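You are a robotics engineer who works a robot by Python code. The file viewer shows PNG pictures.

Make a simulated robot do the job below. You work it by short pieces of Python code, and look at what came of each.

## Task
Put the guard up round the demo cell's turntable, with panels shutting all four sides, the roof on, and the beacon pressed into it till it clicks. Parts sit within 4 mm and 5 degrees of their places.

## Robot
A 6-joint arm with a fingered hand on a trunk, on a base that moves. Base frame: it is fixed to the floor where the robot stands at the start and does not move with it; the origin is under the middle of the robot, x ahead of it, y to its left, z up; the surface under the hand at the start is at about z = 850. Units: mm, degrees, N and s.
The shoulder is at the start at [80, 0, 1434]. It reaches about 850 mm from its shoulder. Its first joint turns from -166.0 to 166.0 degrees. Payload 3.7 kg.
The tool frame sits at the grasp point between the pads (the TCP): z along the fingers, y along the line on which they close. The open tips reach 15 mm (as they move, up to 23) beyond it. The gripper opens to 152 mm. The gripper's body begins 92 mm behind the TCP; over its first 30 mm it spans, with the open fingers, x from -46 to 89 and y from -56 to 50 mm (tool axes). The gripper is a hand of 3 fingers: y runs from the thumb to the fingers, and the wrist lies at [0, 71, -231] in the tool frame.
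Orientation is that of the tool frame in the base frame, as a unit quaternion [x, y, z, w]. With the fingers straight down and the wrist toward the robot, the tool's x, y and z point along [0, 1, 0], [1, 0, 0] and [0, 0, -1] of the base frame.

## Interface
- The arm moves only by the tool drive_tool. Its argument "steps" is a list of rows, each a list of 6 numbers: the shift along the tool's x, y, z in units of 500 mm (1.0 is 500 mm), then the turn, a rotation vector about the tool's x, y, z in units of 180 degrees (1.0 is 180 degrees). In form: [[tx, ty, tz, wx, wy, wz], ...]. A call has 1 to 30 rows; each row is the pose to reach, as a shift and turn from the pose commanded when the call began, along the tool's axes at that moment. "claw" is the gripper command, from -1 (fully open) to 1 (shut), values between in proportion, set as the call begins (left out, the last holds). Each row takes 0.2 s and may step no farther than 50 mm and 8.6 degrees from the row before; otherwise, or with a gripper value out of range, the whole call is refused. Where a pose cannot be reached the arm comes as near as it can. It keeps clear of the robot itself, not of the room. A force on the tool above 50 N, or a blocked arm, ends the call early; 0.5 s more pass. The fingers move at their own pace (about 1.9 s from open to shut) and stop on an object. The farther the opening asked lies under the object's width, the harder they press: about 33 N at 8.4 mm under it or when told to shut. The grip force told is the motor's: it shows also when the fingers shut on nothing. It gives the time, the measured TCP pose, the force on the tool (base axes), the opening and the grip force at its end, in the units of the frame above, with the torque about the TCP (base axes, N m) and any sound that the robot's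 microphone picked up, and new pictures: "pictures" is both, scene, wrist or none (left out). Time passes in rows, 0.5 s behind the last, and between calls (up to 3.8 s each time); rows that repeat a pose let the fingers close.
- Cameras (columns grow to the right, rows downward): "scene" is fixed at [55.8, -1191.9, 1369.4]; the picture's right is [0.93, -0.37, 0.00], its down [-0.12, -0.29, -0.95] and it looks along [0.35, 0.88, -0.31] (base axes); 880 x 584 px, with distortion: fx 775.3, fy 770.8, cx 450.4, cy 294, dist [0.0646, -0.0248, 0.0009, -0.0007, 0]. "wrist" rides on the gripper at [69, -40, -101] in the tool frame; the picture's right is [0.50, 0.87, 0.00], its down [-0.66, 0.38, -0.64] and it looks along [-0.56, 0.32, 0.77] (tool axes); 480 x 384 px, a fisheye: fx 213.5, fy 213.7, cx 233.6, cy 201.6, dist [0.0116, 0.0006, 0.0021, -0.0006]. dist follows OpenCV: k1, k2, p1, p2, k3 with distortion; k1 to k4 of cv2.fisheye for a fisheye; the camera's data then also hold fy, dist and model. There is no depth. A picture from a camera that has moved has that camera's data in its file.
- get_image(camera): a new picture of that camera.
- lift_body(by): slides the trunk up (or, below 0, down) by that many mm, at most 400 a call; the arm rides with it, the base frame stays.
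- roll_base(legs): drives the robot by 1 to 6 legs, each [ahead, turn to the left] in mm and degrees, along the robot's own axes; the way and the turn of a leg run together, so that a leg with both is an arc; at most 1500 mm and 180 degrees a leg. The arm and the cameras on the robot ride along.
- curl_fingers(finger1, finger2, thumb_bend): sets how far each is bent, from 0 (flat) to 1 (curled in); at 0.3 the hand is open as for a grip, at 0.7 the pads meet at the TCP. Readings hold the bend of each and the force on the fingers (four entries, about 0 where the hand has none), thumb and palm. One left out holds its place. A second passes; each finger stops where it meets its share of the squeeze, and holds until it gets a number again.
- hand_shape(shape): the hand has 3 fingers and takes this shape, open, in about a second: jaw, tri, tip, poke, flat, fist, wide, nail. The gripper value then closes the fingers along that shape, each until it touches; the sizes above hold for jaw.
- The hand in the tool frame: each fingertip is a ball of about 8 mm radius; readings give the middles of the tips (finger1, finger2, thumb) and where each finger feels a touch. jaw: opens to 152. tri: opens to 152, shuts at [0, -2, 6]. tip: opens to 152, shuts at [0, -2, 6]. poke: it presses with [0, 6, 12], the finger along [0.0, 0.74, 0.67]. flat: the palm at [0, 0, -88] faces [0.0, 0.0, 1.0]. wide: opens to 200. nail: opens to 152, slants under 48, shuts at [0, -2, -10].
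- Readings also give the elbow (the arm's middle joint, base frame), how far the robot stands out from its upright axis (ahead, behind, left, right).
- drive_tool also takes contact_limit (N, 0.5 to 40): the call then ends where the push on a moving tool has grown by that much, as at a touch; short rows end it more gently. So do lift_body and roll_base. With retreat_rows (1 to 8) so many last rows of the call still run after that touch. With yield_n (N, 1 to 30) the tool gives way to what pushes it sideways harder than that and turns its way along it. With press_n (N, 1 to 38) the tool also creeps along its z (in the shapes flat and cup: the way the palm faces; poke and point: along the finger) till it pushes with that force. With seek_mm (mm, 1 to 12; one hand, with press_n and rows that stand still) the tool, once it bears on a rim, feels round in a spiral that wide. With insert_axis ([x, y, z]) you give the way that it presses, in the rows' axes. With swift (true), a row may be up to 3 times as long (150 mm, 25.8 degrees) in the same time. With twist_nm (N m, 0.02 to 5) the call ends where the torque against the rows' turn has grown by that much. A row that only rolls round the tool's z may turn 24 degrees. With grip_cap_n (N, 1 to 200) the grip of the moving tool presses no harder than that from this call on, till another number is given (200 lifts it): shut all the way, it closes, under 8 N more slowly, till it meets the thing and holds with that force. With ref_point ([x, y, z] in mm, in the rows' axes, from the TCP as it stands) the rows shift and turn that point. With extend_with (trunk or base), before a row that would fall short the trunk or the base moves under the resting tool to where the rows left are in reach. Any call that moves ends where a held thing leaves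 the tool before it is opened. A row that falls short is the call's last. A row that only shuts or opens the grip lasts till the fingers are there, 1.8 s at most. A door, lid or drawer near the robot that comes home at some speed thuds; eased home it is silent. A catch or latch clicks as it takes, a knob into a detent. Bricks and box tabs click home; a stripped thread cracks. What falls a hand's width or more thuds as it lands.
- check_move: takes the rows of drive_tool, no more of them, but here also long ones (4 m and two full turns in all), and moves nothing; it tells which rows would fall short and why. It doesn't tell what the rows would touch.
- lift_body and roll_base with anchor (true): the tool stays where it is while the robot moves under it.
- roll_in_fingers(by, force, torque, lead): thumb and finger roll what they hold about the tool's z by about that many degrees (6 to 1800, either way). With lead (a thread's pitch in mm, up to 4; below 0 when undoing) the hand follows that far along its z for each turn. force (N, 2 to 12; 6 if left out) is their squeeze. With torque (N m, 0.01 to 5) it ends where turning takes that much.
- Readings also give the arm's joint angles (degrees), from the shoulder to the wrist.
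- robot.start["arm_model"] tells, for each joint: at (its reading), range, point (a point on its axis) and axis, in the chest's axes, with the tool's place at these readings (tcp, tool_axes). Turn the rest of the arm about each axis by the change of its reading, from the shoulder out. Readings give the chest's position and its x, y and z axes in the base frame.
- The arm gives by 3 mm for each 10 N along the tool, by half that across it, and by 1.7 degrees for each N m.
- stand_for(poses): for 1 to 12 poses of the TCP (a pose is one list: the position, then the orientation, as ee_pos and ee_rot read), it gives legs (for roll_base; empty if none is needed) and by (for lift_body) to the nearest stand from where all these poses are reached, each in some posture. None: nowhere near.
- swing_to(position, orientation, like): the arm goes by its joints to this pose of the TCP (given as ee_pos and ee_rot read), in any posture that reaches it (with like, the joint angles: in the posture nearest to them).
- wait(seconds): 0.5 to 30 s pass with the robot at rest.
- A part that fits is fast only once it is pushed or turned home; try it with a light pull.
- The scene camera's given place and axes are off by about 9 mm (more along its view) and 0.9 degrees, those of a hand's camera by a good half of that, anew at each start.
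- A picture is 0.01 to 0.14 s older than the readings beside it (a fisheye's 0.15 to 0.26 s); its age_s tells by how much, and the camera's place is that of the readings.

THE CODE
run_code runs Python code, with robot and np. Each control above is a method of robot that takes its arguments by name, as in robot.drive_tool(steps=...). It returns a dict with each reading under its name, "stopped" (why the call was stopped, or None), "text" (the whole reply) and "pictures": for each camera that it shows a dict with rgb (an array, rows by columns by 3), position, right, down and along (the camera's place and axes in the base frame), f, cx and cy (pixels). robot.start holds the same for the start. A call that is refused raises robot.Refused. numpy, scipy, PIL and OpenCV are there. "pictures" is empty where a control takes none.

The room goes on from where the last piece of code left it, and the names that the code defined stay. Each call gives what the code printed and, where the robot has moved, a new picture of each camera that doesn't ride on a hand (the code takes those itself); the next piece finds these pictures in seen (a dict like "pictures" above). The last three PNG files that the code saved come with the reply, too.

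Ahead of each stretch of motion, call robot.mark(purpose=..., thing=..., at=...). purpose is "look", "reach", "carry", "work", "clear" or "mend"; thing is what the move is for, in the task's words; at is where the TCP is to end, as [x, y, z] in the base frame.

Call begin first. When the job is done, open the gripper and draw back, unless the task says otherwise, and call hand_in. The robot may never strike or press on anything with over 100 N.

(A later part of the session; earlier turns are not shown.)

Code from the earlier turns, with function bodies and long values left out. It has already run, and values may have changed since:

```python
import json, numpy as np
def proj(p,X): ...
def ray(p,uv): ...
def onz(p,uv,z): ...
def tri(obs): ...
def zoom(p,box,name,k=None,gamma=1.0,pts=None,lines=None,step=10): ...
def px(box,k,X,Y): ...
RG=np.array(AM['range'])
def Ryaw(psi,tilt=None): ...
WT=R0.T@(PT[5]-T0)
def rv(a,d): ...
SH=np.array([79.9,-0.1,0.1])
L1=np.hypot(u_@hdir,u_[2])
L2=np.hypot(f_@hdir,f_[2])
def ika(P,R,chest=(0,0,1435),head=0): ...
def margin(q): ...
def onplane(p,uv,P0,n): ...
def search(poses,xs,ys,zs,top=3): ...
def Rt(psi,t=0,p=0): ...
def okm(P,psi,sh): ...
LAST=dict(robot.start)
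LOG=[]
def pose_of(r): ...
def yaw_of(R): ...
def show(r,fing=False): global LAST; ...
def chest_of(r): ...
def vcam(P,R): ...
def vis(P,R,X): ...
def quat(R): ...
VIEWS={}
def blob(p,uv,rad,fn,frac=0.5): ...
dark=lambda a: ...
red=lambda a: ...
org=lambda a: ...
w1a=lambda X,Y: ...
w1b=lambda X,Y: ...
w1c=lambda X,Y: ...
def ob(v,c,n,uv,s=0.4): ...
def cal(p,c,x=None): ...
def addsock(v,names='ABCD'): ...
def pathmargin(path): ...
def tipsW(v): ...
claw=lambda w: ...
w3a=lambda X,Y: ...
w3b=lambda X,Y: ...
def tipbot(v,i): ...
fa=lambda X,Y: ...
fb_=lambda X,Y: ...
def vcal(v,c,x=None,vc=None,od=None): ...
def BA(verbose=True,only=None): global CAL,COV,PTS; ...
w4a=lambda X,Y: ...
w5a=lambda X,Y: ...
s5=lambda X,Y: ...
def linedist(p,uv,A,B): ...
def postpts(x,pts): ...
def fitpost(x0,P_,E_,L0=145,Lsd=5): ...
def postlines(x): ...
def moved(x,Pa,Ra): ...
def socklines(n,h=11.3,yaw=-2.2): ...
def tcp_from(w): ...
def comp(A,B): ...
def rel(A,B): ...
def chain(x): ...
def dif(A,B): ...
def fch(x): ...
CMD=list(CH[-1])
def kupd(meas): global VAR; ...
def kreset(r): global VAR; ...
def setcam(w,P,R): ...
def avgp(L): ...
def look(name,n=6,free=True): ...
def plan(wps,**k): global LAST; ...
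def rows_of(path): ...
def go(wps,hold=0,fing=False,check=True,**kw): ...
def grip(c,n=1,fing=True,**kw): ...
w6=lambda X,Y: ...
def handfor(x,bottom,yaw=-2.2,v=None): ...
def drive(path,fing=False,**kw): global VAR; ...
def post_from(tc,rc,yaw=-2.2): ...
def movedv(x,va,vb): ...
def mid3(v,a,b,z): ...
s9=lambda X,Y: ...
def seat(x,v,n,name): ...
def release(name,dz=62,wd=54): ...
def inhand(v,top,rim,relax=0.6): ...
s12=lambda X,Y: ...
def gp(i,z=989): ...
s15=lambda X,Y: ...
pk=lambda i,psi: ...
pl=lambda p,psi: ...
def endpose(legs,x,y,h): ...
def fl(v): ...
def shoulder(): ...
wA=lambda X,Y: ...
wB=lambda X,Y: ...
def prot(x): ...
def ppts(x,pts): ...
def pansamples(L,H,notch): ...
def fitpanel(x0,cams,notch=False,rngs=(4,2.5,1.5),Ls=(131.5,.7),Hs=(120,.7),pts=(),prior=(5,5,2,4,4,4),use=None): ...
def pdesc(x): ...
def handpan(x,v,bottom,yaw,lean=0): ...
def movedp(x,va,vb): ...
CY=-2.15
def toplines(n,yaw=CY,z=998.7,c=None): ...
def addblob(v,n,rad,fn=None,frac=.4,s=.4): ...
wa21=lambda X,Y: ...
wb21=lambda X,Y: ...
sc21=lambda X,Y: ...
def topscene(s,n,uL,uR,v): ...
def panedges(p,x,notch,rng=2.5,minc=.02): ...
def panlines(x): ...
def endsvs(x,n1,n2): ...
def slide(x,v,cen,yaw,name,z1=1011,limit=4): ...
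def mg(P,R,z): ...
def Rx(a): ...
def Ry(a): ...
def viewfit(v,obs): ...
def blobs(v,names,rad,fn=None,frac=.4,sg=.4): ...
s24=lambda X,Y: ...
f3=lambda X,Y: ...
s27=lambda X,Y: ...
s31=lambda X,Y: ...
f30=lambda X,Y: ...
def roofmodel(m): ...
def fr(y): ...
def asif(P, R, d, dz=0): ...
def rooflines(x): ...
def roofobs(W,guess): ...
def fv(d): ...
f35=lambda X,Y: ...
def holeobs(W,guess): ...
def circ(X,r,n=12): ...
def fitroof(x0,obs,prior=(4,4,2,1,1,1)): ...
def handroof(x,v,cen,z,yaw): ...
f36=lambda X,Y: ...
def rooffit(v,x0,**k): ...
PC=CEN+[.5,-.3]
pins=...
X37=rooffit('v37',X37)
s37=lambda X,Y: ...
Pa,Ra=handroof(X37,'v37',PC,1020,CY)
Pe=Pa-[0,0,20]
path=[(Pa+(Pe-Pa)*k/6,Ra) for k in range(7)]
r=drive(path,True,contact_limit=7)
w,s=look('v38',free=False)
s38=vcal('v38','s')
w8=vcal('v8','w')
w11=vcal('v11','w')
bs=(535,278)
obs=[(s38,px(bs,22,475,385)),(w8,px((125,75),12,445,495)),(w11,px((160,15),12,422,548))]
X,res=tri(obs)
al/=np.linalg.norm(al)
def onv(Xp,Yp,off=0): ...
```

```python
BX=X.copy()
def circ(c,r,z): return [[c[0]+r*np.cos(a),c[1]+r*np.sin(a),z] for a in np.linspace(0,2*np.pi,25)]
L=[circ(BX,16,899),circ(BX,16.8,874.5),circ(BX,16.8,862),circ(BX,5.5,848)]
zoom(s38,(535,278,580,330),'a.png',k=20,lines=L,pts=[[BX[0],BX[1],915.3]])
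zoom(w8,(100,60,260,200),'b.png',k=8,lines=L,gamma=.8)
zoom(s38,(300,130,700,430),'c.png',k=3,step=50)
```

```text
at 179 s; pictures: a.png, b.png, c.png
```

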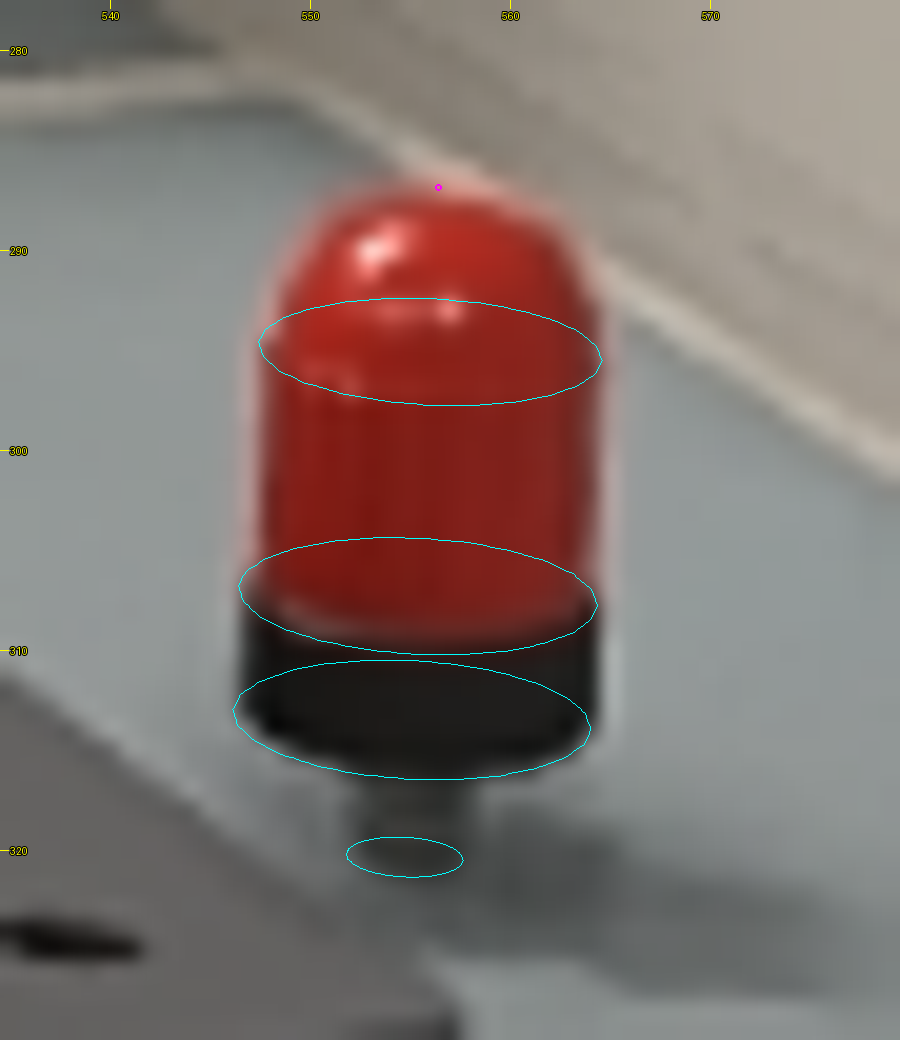

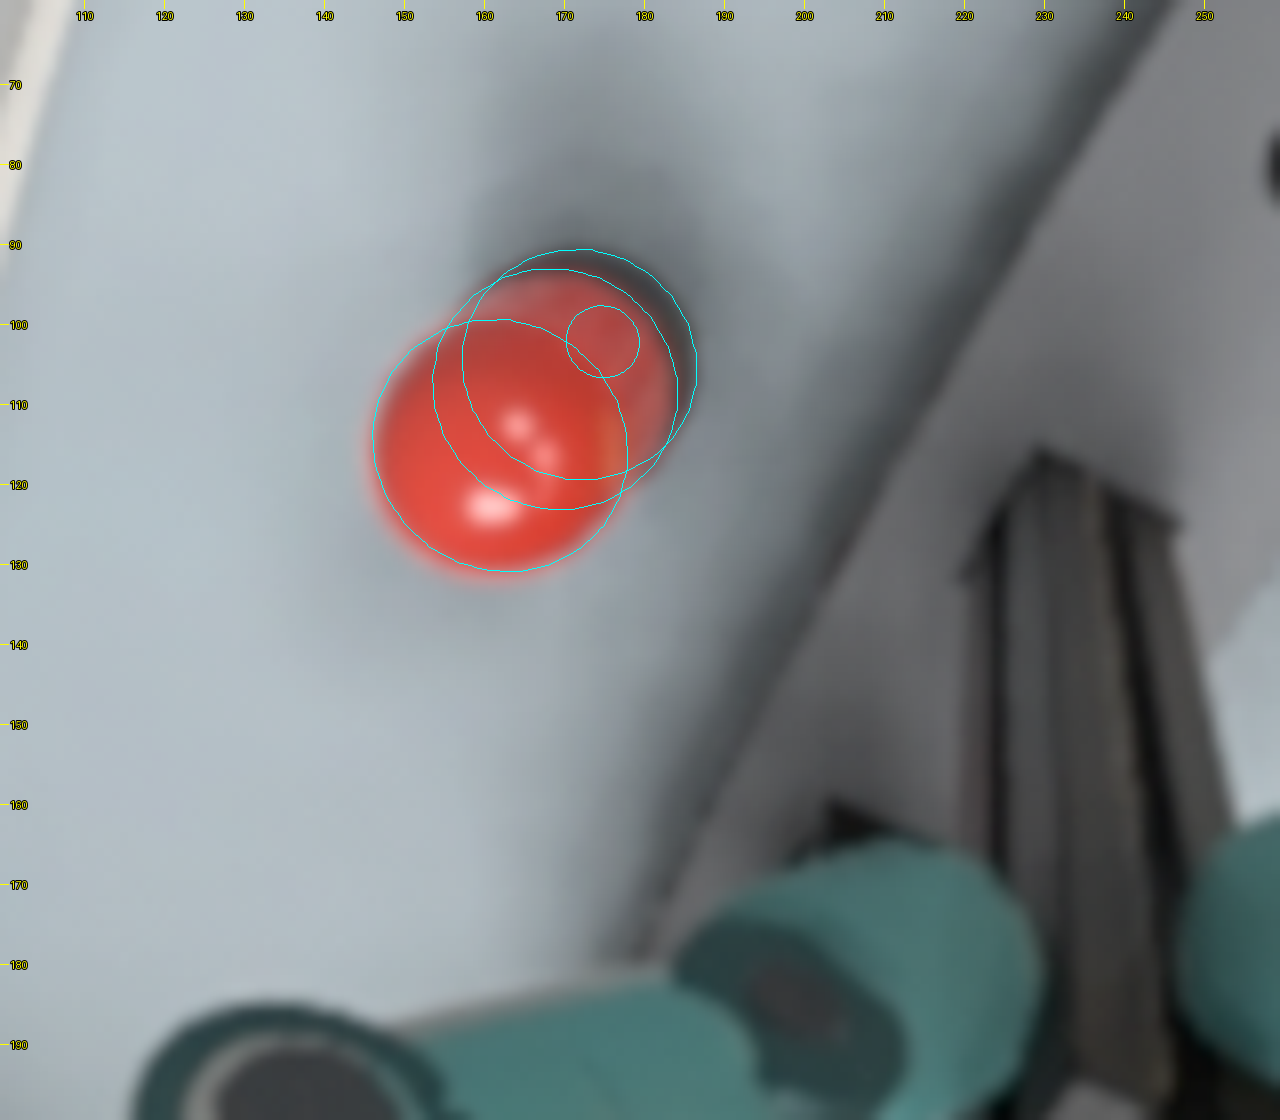

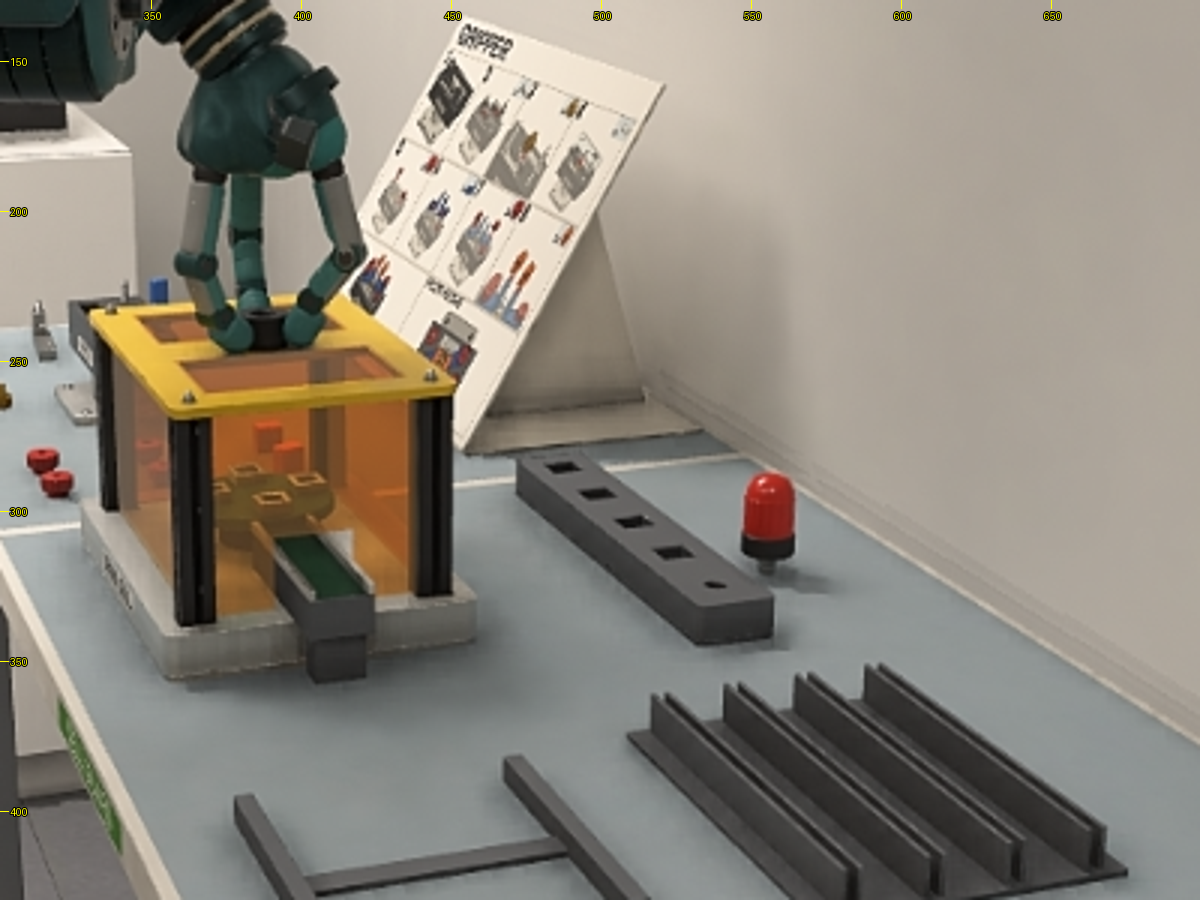

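```python
print(LAST['text'])
seenb=[]
for l in LOG:
    b=tuple(np.round(l['robot x, y, heading'],0))
    if not seenb or np.abs(np.array(b)-seenb[-1][0]).max()>8: seenb.append((np.array(b),l['clock'],l['chest position']))
for s_ in seenb: print(s_)
print(SH,WT,L1,L2,RG)
# table edge
for uv in [(303,312),(330,372),(356,428)]: print(onz(s38,np.array(uv,float),849))
```

```text
clock: 178.9
ee_pos: [450.4, 106.6, 1022.8]
ee_rot: [-0.463, 0.886, -0.002, -0.003]
ft_force: [-0.1, 1.3, 3.3]
ft_torque: [0.01, -0.02, -0.01]
finger_gap: 25.7
finger_force: 17.6
shape: jaw
bend: [0.64, 0.64, 0.64]
finger forces: [17.5, 16.8, 0.1, 0.0, 16.8, 0.0]
fingertips: [[18.7, 10.3, 4.8], [-17.8, 9.5, 4.9], [-0.1, -18.5, 6.6]]
touch: [[13.1, 8.3, 5.2], [-13.3, 7.2, 5.2], [0.8, -14.1, 6.1]]
joint angles: [-94.7, 38.9, 0.0, 62.4, -41.1, -104.8, -90.7]
elbow: [278.1, -85.0, 1236.1]
joints allow a turn about the tool's z of: [30.0, -80.0]
trunk travel left (down, up): [-840.0, 0.0]
robot x, y, heading: [108.1, -266.8, -30.2]
stands out: [268.0, 268.0, 559.0, 304.0]
chest position: [104.8, -264.8, 1479.8]
chest axes: [[0.8631, -0.505, 0.0002], [0.505, 0.8631, 0.0001], [-0.0002, 0.0, 1.0]]
(array([-0., -3.,  0.]), 1.2, [-0.1, 0.7, 1477.4])
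(array([ 89., -35., -40.]), 12.2, [90.8, -33.8, 1479.1])
(array([ 176., -308.,  -31.]), 84.8, [175.3, -305.6, 1478.7])
(array([ 108., -267.,  -30.]), 166.5, [100.4, -261.2, 1479.0])
[79.9 -0.1  0.1] [  -0.08   70.65 -230.59] 343.14740207932687 263.96741774871657 [[-164.  164.]
 [ -66.  124.]
 [   0.    0.]
 [   2.  147.]
 [-164.  164.]
 [-115.   55.]
 [-172.  172.]]
[[314.48 238.38 849.  ]]
[[297.9  -59.98 849.  ]]
[[ 288.19 -256.43  849.  ]]
at 179 s; pictures: none, as the robot has not moved
```

```python
zoom(s38,(0,0,880,584),'a.png',k=2,step=50,gamma=.7)
print(sorted(set((round(l['robot x, y, heading'][0]/20)*20,round(l['chest position'][2]/10)*10) for l in LOG)))
G=np.array([BX[0],BX[1],889.]);PL=np.array([448.9,109.3,1051.])
def stand(a,t):
    x,y,hh=LAST['robot x, y, heading'];m=np.radians(hh+t/2);l=a if t==0 else 2*a/np.radians(t)*np.sin(np.radians(t/2))
    return np.array([x+l*np.cos(m),y+l*np.sin(m)]),hh+t
def mm(P,R,c,hh):
    s=ika(P,R,c,hh);sh=np.array(c)+rv(np.array([0,0,1.]),hh)@SH;D=np.linalg.norm(np.array(P)+R@WT-sh)
    return f"{margin(s[0]):.0f}/{D:.0f}/q7={s[0][6]:.0f}" if s else f"far/{D:.0f}"
for a,t in [(0,0),(80,0),(0,30),(0,45),(50,30),(70,30),(70,45),(80,60)]:
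    b,hh=stand(a,t)
    for z in (1480,1430,1380,1330,1280):
        c=np.r_[b,z]
        print((a,t),b.round(0),round(hh),z,[mm(G,Ryaw(p),c,hh) for p in (180,190,200)],[mm(PL+[0,0,25],Ryaw(p),c,hh) for p in (190,210)])
```

```text
[(0, 1480), (80, 1480), (100, 1480), (180, 1400), (180, 1480)]
(0, 0) [ 108. -267.] -30 1480 ['far/702', 'far/698', 'far/695'] ['22/484/q7=-136', '18/469/q7=-154']
(0, 0) [ 108. -267.] -30 1430 ['far/678', 'far/673', 'far/670'] ['15/469/q7=-140', '15/453/q7=-157']
(0, 0) [ 108. -267.] -30 1380 ['far/657', 'far/652', 'far/648'] ['8/458/q7=-145', '12/442/q7=-160']
(0, 0) [ 108. -267.] -30 1330 ['far/639', 'far/633', 'far/630'] ['2/453/q7=-149', '5/436/q7=-162']
(0, 0) [ 108. -267.] -30 1280 ['far/624', 'far/618', 'far/615'] ['-3/453/q7=-153', '-1/436/q7=-165']
(80, 0) [ 177. -307.] -30 1480 ['far/676', 'far/670', 'far/666'] ['19/495/q7=-128', '26/477/q7=-145']
(80, 0) [ 177. -307.] -30 1430 ['far/651', 'far/644', 'far/640'] ['12/480/q7=-133', '18/461/q7=-149']
(80, 0) [ 177. -307.] -30 1380 ['far/628', 'far/622', 'far/617'] ['6/470/q7=-138', '11/451/q7=-153']
(80, 0) [ 177. -307.] -30 1330 ['far/609', '25/603/q7=-141', '16/598/q7=-156'] ['0/465/q7=-142', '5/445/q7=-156']
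(80, 0) [ 177. -307.] -30 1280 ['36/594/q7=-135', '25/587/q7=-147', '12/582/q7=-160'] ['-5/465/q7=-147', '-1/445/q7=-159']
(0, 30) [ 108. -267.] 0 1480 ['far/677', 'far/672', 'far/670'] ['18/447/q7=-139', '15/432/q7=-157']
(0, 30) [ 108. -267.] 0 1430 ['far/651', 'far/647', 'far/644'] ['11/430/q7=-144', '12/414/q7=-160']
(0, 30) [ 108. -267.] 0 1380 ['far/629', 'far/624', 'far/622'] ['3/418/q7=-149', '7/402/q7=-163']
(0, 30) [ 108. -267.] 0 1330 ['far/610', '20/605/q7=-152', '4/602/q7=-168'] ['-3/412/q7=-154', '-0/396/q7=-166']
(0, 30) [ 108. -267.] 0 1280 ['27/595/q7=-145', '14/590/q7=-158', '2/587/q7=-170'] ['-9/412/q7=-158', '-7/396/q7=-169']
(0, 45) [ 108. -267.] 15 1480 ['far/670', 'far/666', 'far/664'] ['18/431/q7=-141', '13/417/q7=-159']
(0, 45) [ 108. -267.] 15 1430 ['far/644', 'far/640', 'far/638'] ['10/413/q7=-146', '11/399/q7=-161']
(0, 45) [ 108. -267.] 15 1380 ['far/622', 'far/617', 'far/615'] ['2/401/q7=-151', '6/386/q7=-164']
(0, 45) [ 108. -267.] 15 1330 ['26/603/q7=-142', '15/598/q7=-157', '0/596/q7=-172'] ['-5/395/q7=-156', '-2/380/q7=-167']
(0, 45) [ 108. -267.] 15 1280 ['24/587/q7=-148', '12/582/q7=-160', '-1/580/q7=-173'] ['-11/395/q7=-161', '-9/380/q7=-170']
(50, 30) [ 156. -280.] 0 1480 ['far/649', 'far/644', 'far/641'] ['15/439/q7=-135', '20/423/q7=-152']
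(50, 30) [ 156. -280.] 0 1430 ['far/622', 'far/617', 'far/614'] ['7/422/q7=-140', '13/405/q7=-155']
(50, 30) [ 156. -280.] 0 1380 ['31/599/q7=-134', '23/594/q7=-149', '8/590/q7=-164'] ['0/410/q7=-146', '5/392/q7=-159']
(50, 30) [ 156. -280.] 0 1330 ['31/579/q7=-141', '18/573/q7=-154', '6/570/q7=-166'] ['-6/404/q7=-151', '-3/386/q7=-163']
(50, 30) [ 156. -280.] 0 1280 ['27/563/q7=-145', '15/557/q7=-157', '4/553/q7=-168'] ['-11/405/q7=-157', '-10/386/q7=-167']
(70, 30) [ 175. -285.] 0 1480 ['far/638', 'far/633', 'far/630'] ['13/438/q7=-133', '20/421/q7=-150']
(70, 30) [ 175. -285.] 0 1430 ['far/611', '18/606/q7=-138', '14/603/q7=-158'] ['6/421/q7=-139', '12/403/q7=-154']
(70, 30) [ 175. -285.] 0 1380 ['37/588/q7=-135', '23/582/q7=-149', '9/578/q7=-163'] ['-1/409/q7=-145', '4/390/q7=-158']
(70, 30) [ 175. -285.] 0 1330 ['31/567/q7=-141', '19/561/q7=-153', '7/558/q7=-165'] ['-7/403/q7=-150', '-4/384/q7=-162']
(70, 30) [ 175. -285.] 0 1280 ['27/551/q7=-145', '16/545/q7=-156', '5/541/q7=-167'] ['-12/403/q7=-156', '-10/384/q7=-166']
(70, 45) [ 176. -276.] 15 1480 ['far/626', 'far/621', 'far/618'] ['12/413/q7=-136', '19/396/q7=-152']
(70, 45) [ 176. -276.] 15 1430 ['31/598/q7=-132', '24/593/q7=-148', '8/590/q7=-164'] ['4/395/q7=-142', '10/377/q7=-156']
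(70, 45) [ 176. -276.] 15 1380 ['31/574/q7=-141', '18/569/q7=-154', '5/566/q7=-167'] ['-3/382/q7=-148', '1/364/q7=-160']
(70, 45) [ 176. -276.] 15 1330 ['27/553/q7=-145', '15/548/q7=-157', '3/544/q7=-169'] ['-10/375/q7=-155', '-7/357/q7=-165']
(70, 45) [ 176. -276.] 15 1280 ['23/536/q7=-149', '13/530/q7=-159', '2/527/q7=-170'] ['-15/376/q7=-161', '-14/357/q7=-170']
(80, 60) [ 184. -267.] 30 1480 ['far/613', 'far/609', '9/606/q7=-163'] ['10/389/q7=-138', '17/373/q7=-154']
(80, 60) [ 184. -267.] 30 1430 ['33/585/q7=-139', '18/580/q7=-154', '3/578/q7=-169'] ['2/369/q7=-144', '8/352/q7=-158']
(80, 60) [ 184. -267.] 30 1380 ['27/560/q7=-145', '14/555/q7=-158', '1/553/q7=-171'] ['-6/356/q7=-151', '-2/338/q7=-163']
(80, 60) [ 184. -267.] 30 1330 ['23/538/q7=-149', '12/534/q7=-160', '0/531/q7=-172'] ['-12/349/q7=-159', '-10/331/q7=-168']
(80, 60) [ 184. -267.] 30 1280 ['20/521/q7=-152', '10/516/q7=-162', '-1/513/q7=-173'] ['-18/349/q7=-166', '-18/331/q7=-173']
at 179 s; pictures: a.png
```

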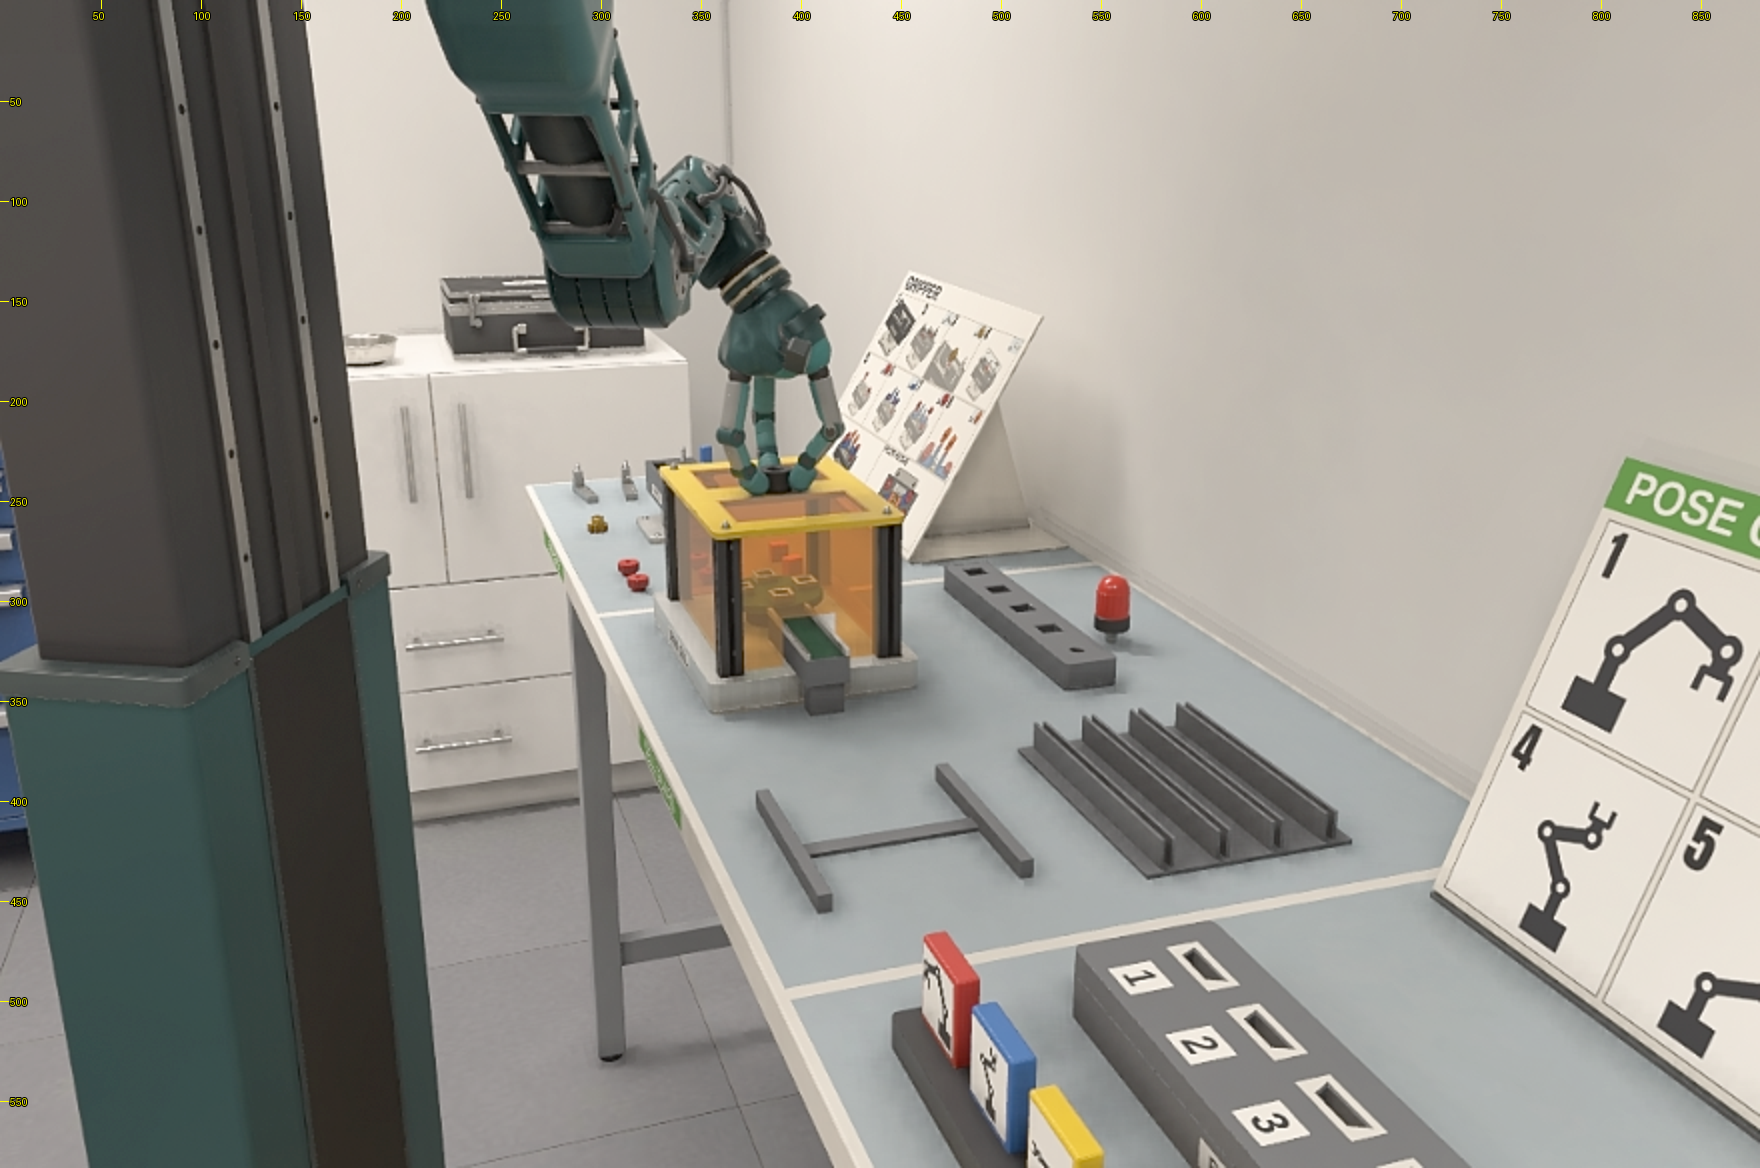

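```python
def cc(T):
    T=np.array(T)[:,:2];A=2*(T[1:]-T[0]);b=(T[1:]**2).sum(1)-(T[0]**2).sum();c=np.linalg.solve(A,b);return np.r_[c,np.linalg.norm(T[0]-c)]
a=[cc(l['fingertips']) for l in LOG[-12:] if l['finger_force']>12];print(np.round(a,1),np.mean(a,0))
for uv in [(548,281),(640,338),(730,398)]: print('back edge',onz(s38,np.array(uv,float),849))
for uv in [(557,330),(489,283)]: print('holder',onz(s38,np.array(uv,float),875))
ch,h=chest_of(LAST)
dB=80*np.array([np.cos(np.radians(h)),np.sin(np.radians(h)),0])
RB=Ryaw(190);GB=np.array([BX[0],BX[1],889.])-RB@[0,1,0]
PRE=GB-dB+[0,0,170+28];print(PRE)
p0=CMD[0]+[0,0,4];keep=list(CMD);CMD[0]=p0
path=plan([(p0+[0,0,48],CMD[1],22),(PRE,RB,0)]);CMD[0]=keep[0]
path=[(p0,CMD[1])]*2+path
for P,R in path: print(P.round(1),round(yaw_of(R),1))
print(pathmargin(path), mm(GB,RB,np.r_[ch[:2]+dB[:2],1310],h))
```

```text
[[ 0.1  0.6 20. ]
 [ 0.3  1.3 19.8]
 [ 0.6  1.6 20.1]] [ 0.35  1.16 19.97]
back edge [[857.72 248.26 849.  ]]
back edge [[ 848.16 -111.99  849.  ]]
back edge [[ 831.63 -363.39  849.  ]]
holder [[695.02 -83.56 875.  ]]
holder [[695.94 206.52 875.  ]]
[ 683.3    64.92 1087.  ]
[ 448.9  108.9 1022. ] 145.4
[ 448.9  108.9 1022. ] 145.4
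[ 448.9  108.9 1048.7] 145.4
[ 473.5  104.2 1071.8] 150.0
[ 515.7   96.3 1074.9] 158.1
[ 556.7   88.6 1077.8] 165.9
[ 597.8   81.  1080.8] 173.7
[ 638.8   73.3 1083.8] 181.5
[ 669.2   67.6 1086. ] 187.3
[ 683.3   64.9 1087. ] 190.0
[np.float64(10.0), np.float64(10.0), np.float64(6.0), np.float64(8.0), np.float64(16.0), np.float64(24.0), np.float64(32.0), np.float64(35.0), np.float64(28.0), np.float64(25.0)] 28/598/q7=-144
at 179 s; pictures: none, as the robot has not moved
```

```python
robot.mark(purpose='clear',thing='roof',at=path[2][0].tolist())
r=drive(path[:2]+[(p0+[0,0,12],CMD[1])],claw=claw(68),fing=True)
```

```text
t=180.2 P=[ 450.5  107.1 1035. ] yaw=145.3 z=[-0.004, -0.009, -1.0] F=[0.4, -0.5, 0.7] T=[-0.01, -0.02, 0.02] gap=65.8 grip=0.0 stop=None
   q [-94.7, 38.9, 0.0, 65.2, -41.6, -107.1, -92.8] chest [105.2, -264.5, 1479.7] base [108.1, -266.8, -30.2]
   tips [[35.4, 20.0, 6.0], [-34.7, 20.0, 6.1], [0.2, -41.1, 6.6]] ff [0.1, 0.1, 0.1, 0.1, 0.0, 0.0] bend [0.53, 0.53, 0.53]
    {"joints allow a turn about the tool's z of": [20.0, -80.0]}
   cmd [ 449.19  108.56 1034.17] 145.3
at 180 s; pictures: scene
```

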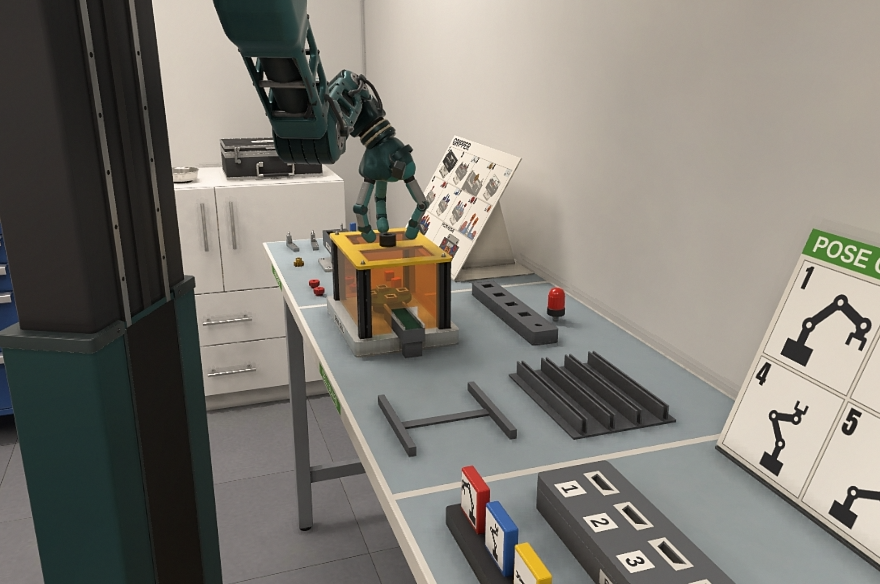

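```python
w39,s39=look('v39')
BO=np.array([448.9,109.3,1024.2])
uv=proj(w39,BO)[0];print(uv)
box=(int(uv[0])-50,int(uv[1])-45,int(uv[0])+50,int(uv[1])+45);box39=box
zoom(w39,box,'a.png',k=12,gamma=.55,lines=[circ(BO,15,1024.2),circ(BO,6,1024.2)])
robot.mark(purpose='reach',thing='beacon',at=GB.tolist())
r=go([(np.r_[CMD[0][:2],1072],CMD[1],20),(PRE,RB,0)])
w40,s40=look('v40')
r=robot.roll_base(legs=[[80,0]]);show(r);kreset(r)
```

```text
[234.62 189.56]
t=182.2 P=[ 683.5   64.2 1088.5] yaw=190.1 z=[-0.006, -0.0, -1.0] F=[-0.4, 0.8, -0.2] T=[-0.04, 0.03, 0.01] gap=69.0 grip=0.1 stop=None
   q [-69.2, 56.2, 0.0, 41.8, -20.0, -63.4, -147.8] chest [105.3, -264.6, 1479.7] base [108.1, -266.8, -30.2]
    {"joints allow a turn about the tool's z of": [20.0, -20.0]}
   cmd [ 683.33   64.82 1087.2 ] 190.0
t=183.9 P=[ 753.8   22.8 1086.6] yaw=190.0 z=[-0.003, -0.0, -1.0] F=[-0.7, 0.6, -0.1] T=[0.0, 0.03, 0.0] gap=69.0 grip=0.1 stop=None
   q [-69.3, 55.9, 0.0, 42.1, -20.4, -63.3, -147.4] chest [175.3, -304.6, 1477.7] base [170.9, -305.4, -30.5]
at 184 s; pictures: scene, a.png
```

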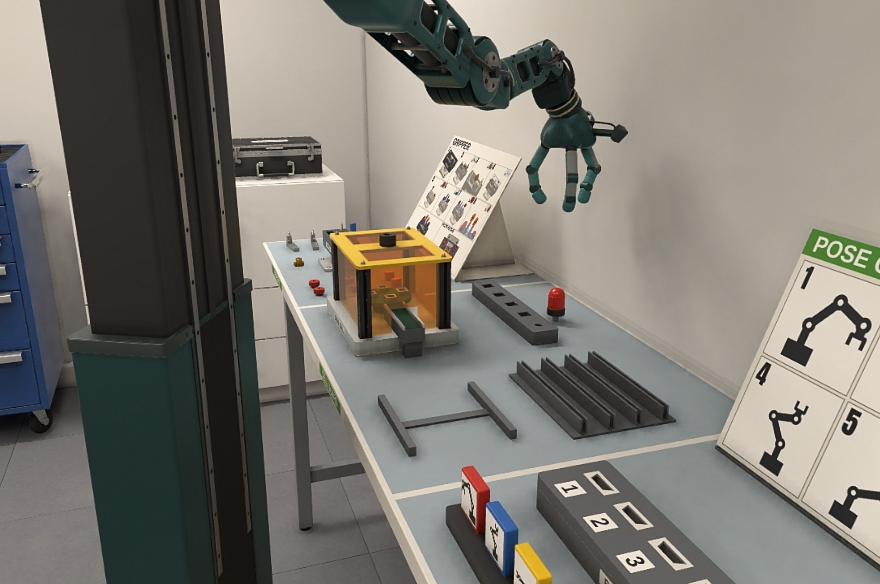

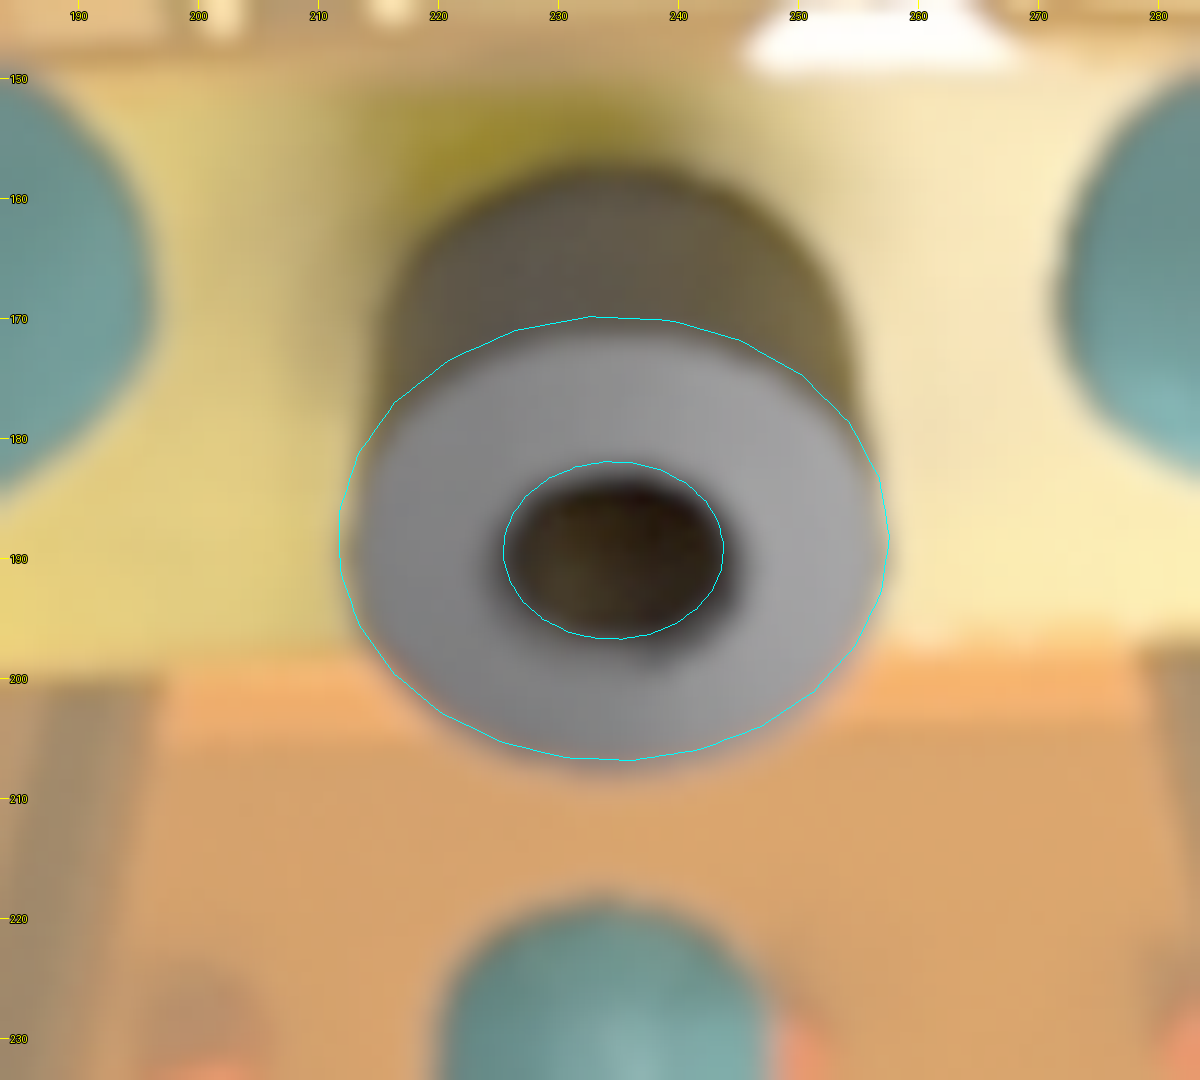

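```python
r=robot.lift_body(by=-168);show(r,True);kreset(r)
w41,s41=look('v41')
uv=proj(w41,BX)[0];print(uv,CMD[0])
box=(int(uv[0])-60,int(uv[1])-70,int(uv[0])+60,int(uv[1])+45);box41=box
zoom(w41,box,'a.png',k=10,gamma=.8,lines=L)
Tt=[CMD[0]+CMD[1]@np.array(t) for t in r['fingertips']]
zoom(s41,(515,235,605,335),'b.png',k=11,lines=L,pts=Tt)
```

```text
t=186.4 P=[753.1  24.9 921.7] yaw=190.0 z=[0.0, -0.0, -1.0] F=[-1.0, 0.7, -0.1] T=[0.01, -0.03, 0.0] gap=69.0 grip=0.1 stop=None
   q [-69.4, 56.1, 0.0, 42.0, -20.4, -63.3, -147.5] chest [173.1, -304.4, 1313.3] base [170.7, -305.3, -30.5]
   tips [[37.0, 21.6, 5.9], [-37.5, 20.3, 5.7], [0.1, -41.7, 5.5]] ff [0.1, 0.0, 0.0, 0.0, 0.0, 0.0] bend [0.52, 0.52, 0.52]
[236.54 178.81] [753.43  24.97 921.13]
at 186 s; pictures: scene, a.png, b.png
```

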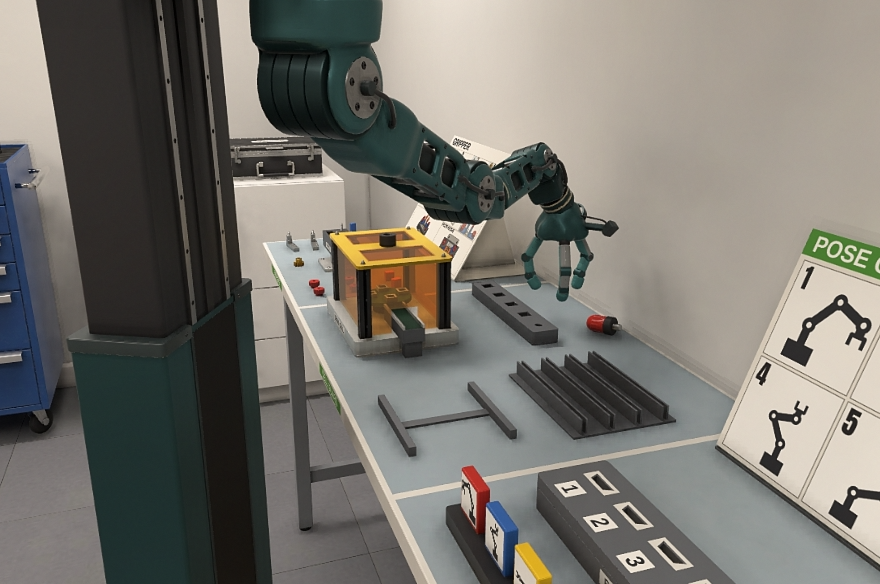

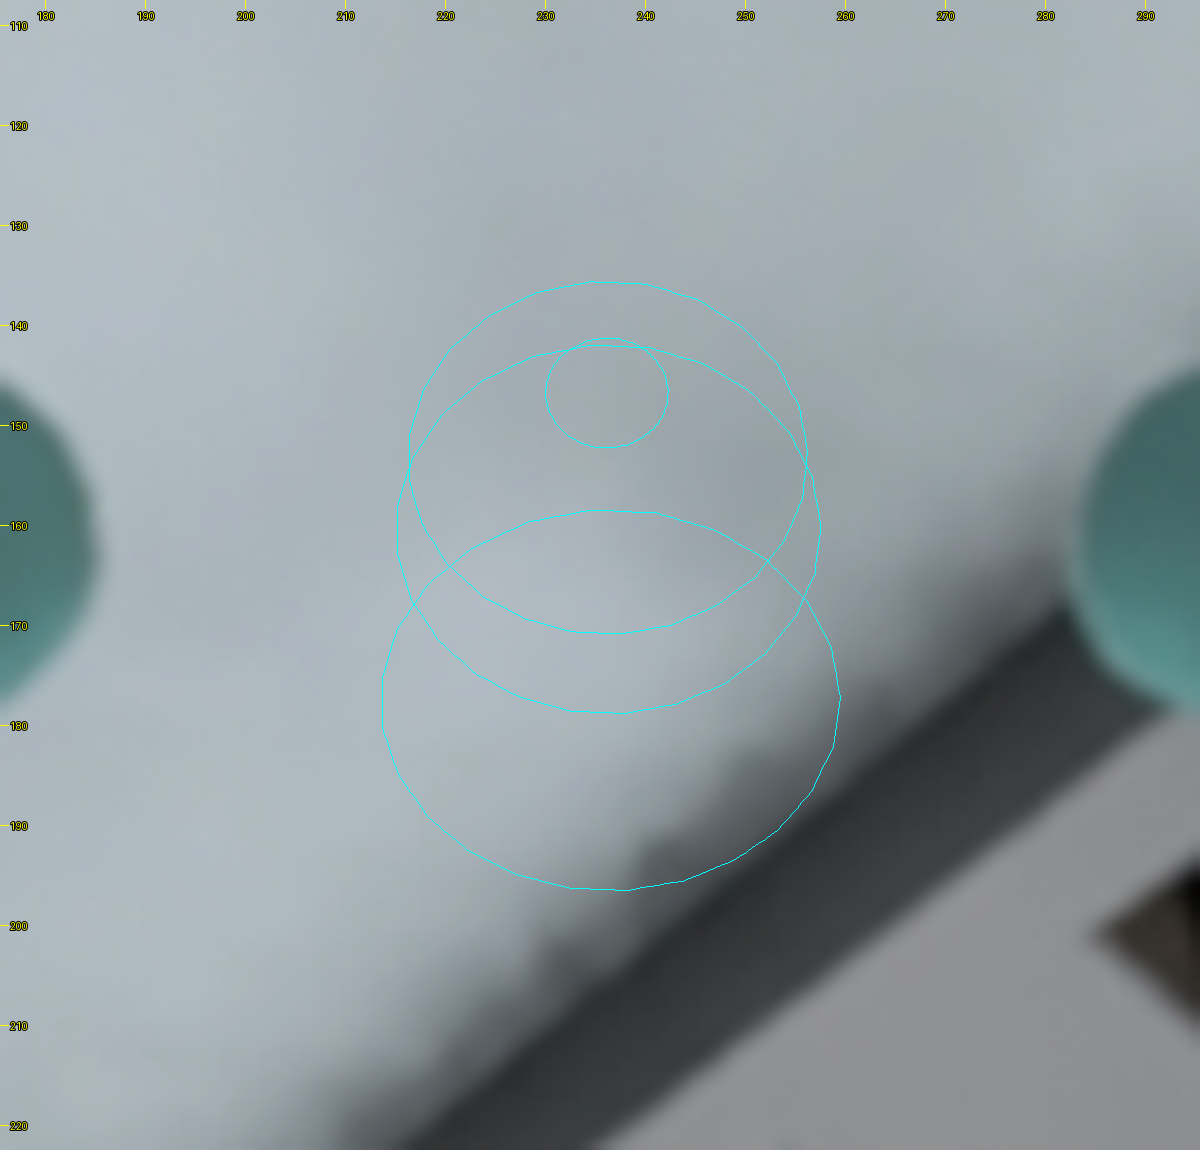

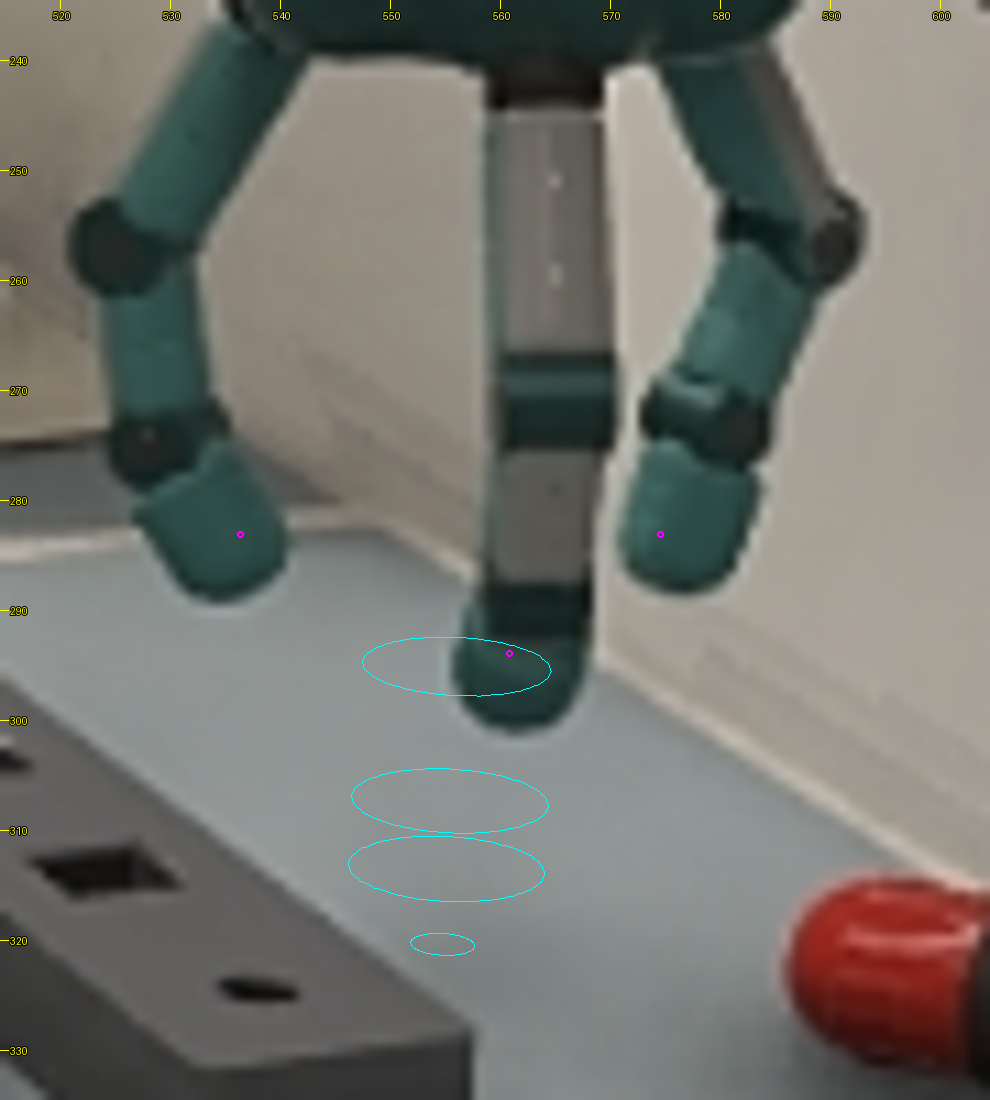

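```python
print(LAST['text'])
w42,s42=look('v42')
zoom(w42,(0,0,480,384),'a.png',k=3,step=20)
zoom(s42,(570,295,640,350),'b.png',k=18)
zoom(s41,(570,295,640,350),'c.png',k=18)
```

```text
clock: 186.4
ee_pos: [753.1, 24.9, 921.7]
ee_rot: [0.766, -0.643, 0.0, 0.0]
ft_force: [-1.0, 0.7, -0.1]
ft_torque: [0.01, -0.03, 0.0]
finger_gap: 69.0
finger_force: 0.1
shape: jaw
bend: [0.52, 0.52, 0.52]
finger forces: [0.1, 0.0, 0.0, 0.0, 0.0, 0.0]
fingertips: [[37.0, 21.6, 5.9], [-37.5, 20.3, 5.7], [0.1, -41.7, 5.5]]
joint angles: [-69.4, 56.1, 0.0, 42.0, -20.4, -63.3, -147.5]
elbow: [477.7, -156.4, 1149.8]
trunk travel left (down, up): [-672.0, 168.0]
robot x, y, heading: [170.7, -305.3, -30.5]
stands out: [439.0, 268.0, 636.0, 304.0]
chest position: [173.1, -304.4, 1313.3]
chest axes: [[0.8628, -0.5055, 0.0001], [0.5055, 0.8628, -0.0001], [0.0, 0.0002, 1.0]]
at 186 s; pictures: a.png, b.png, c.png
```

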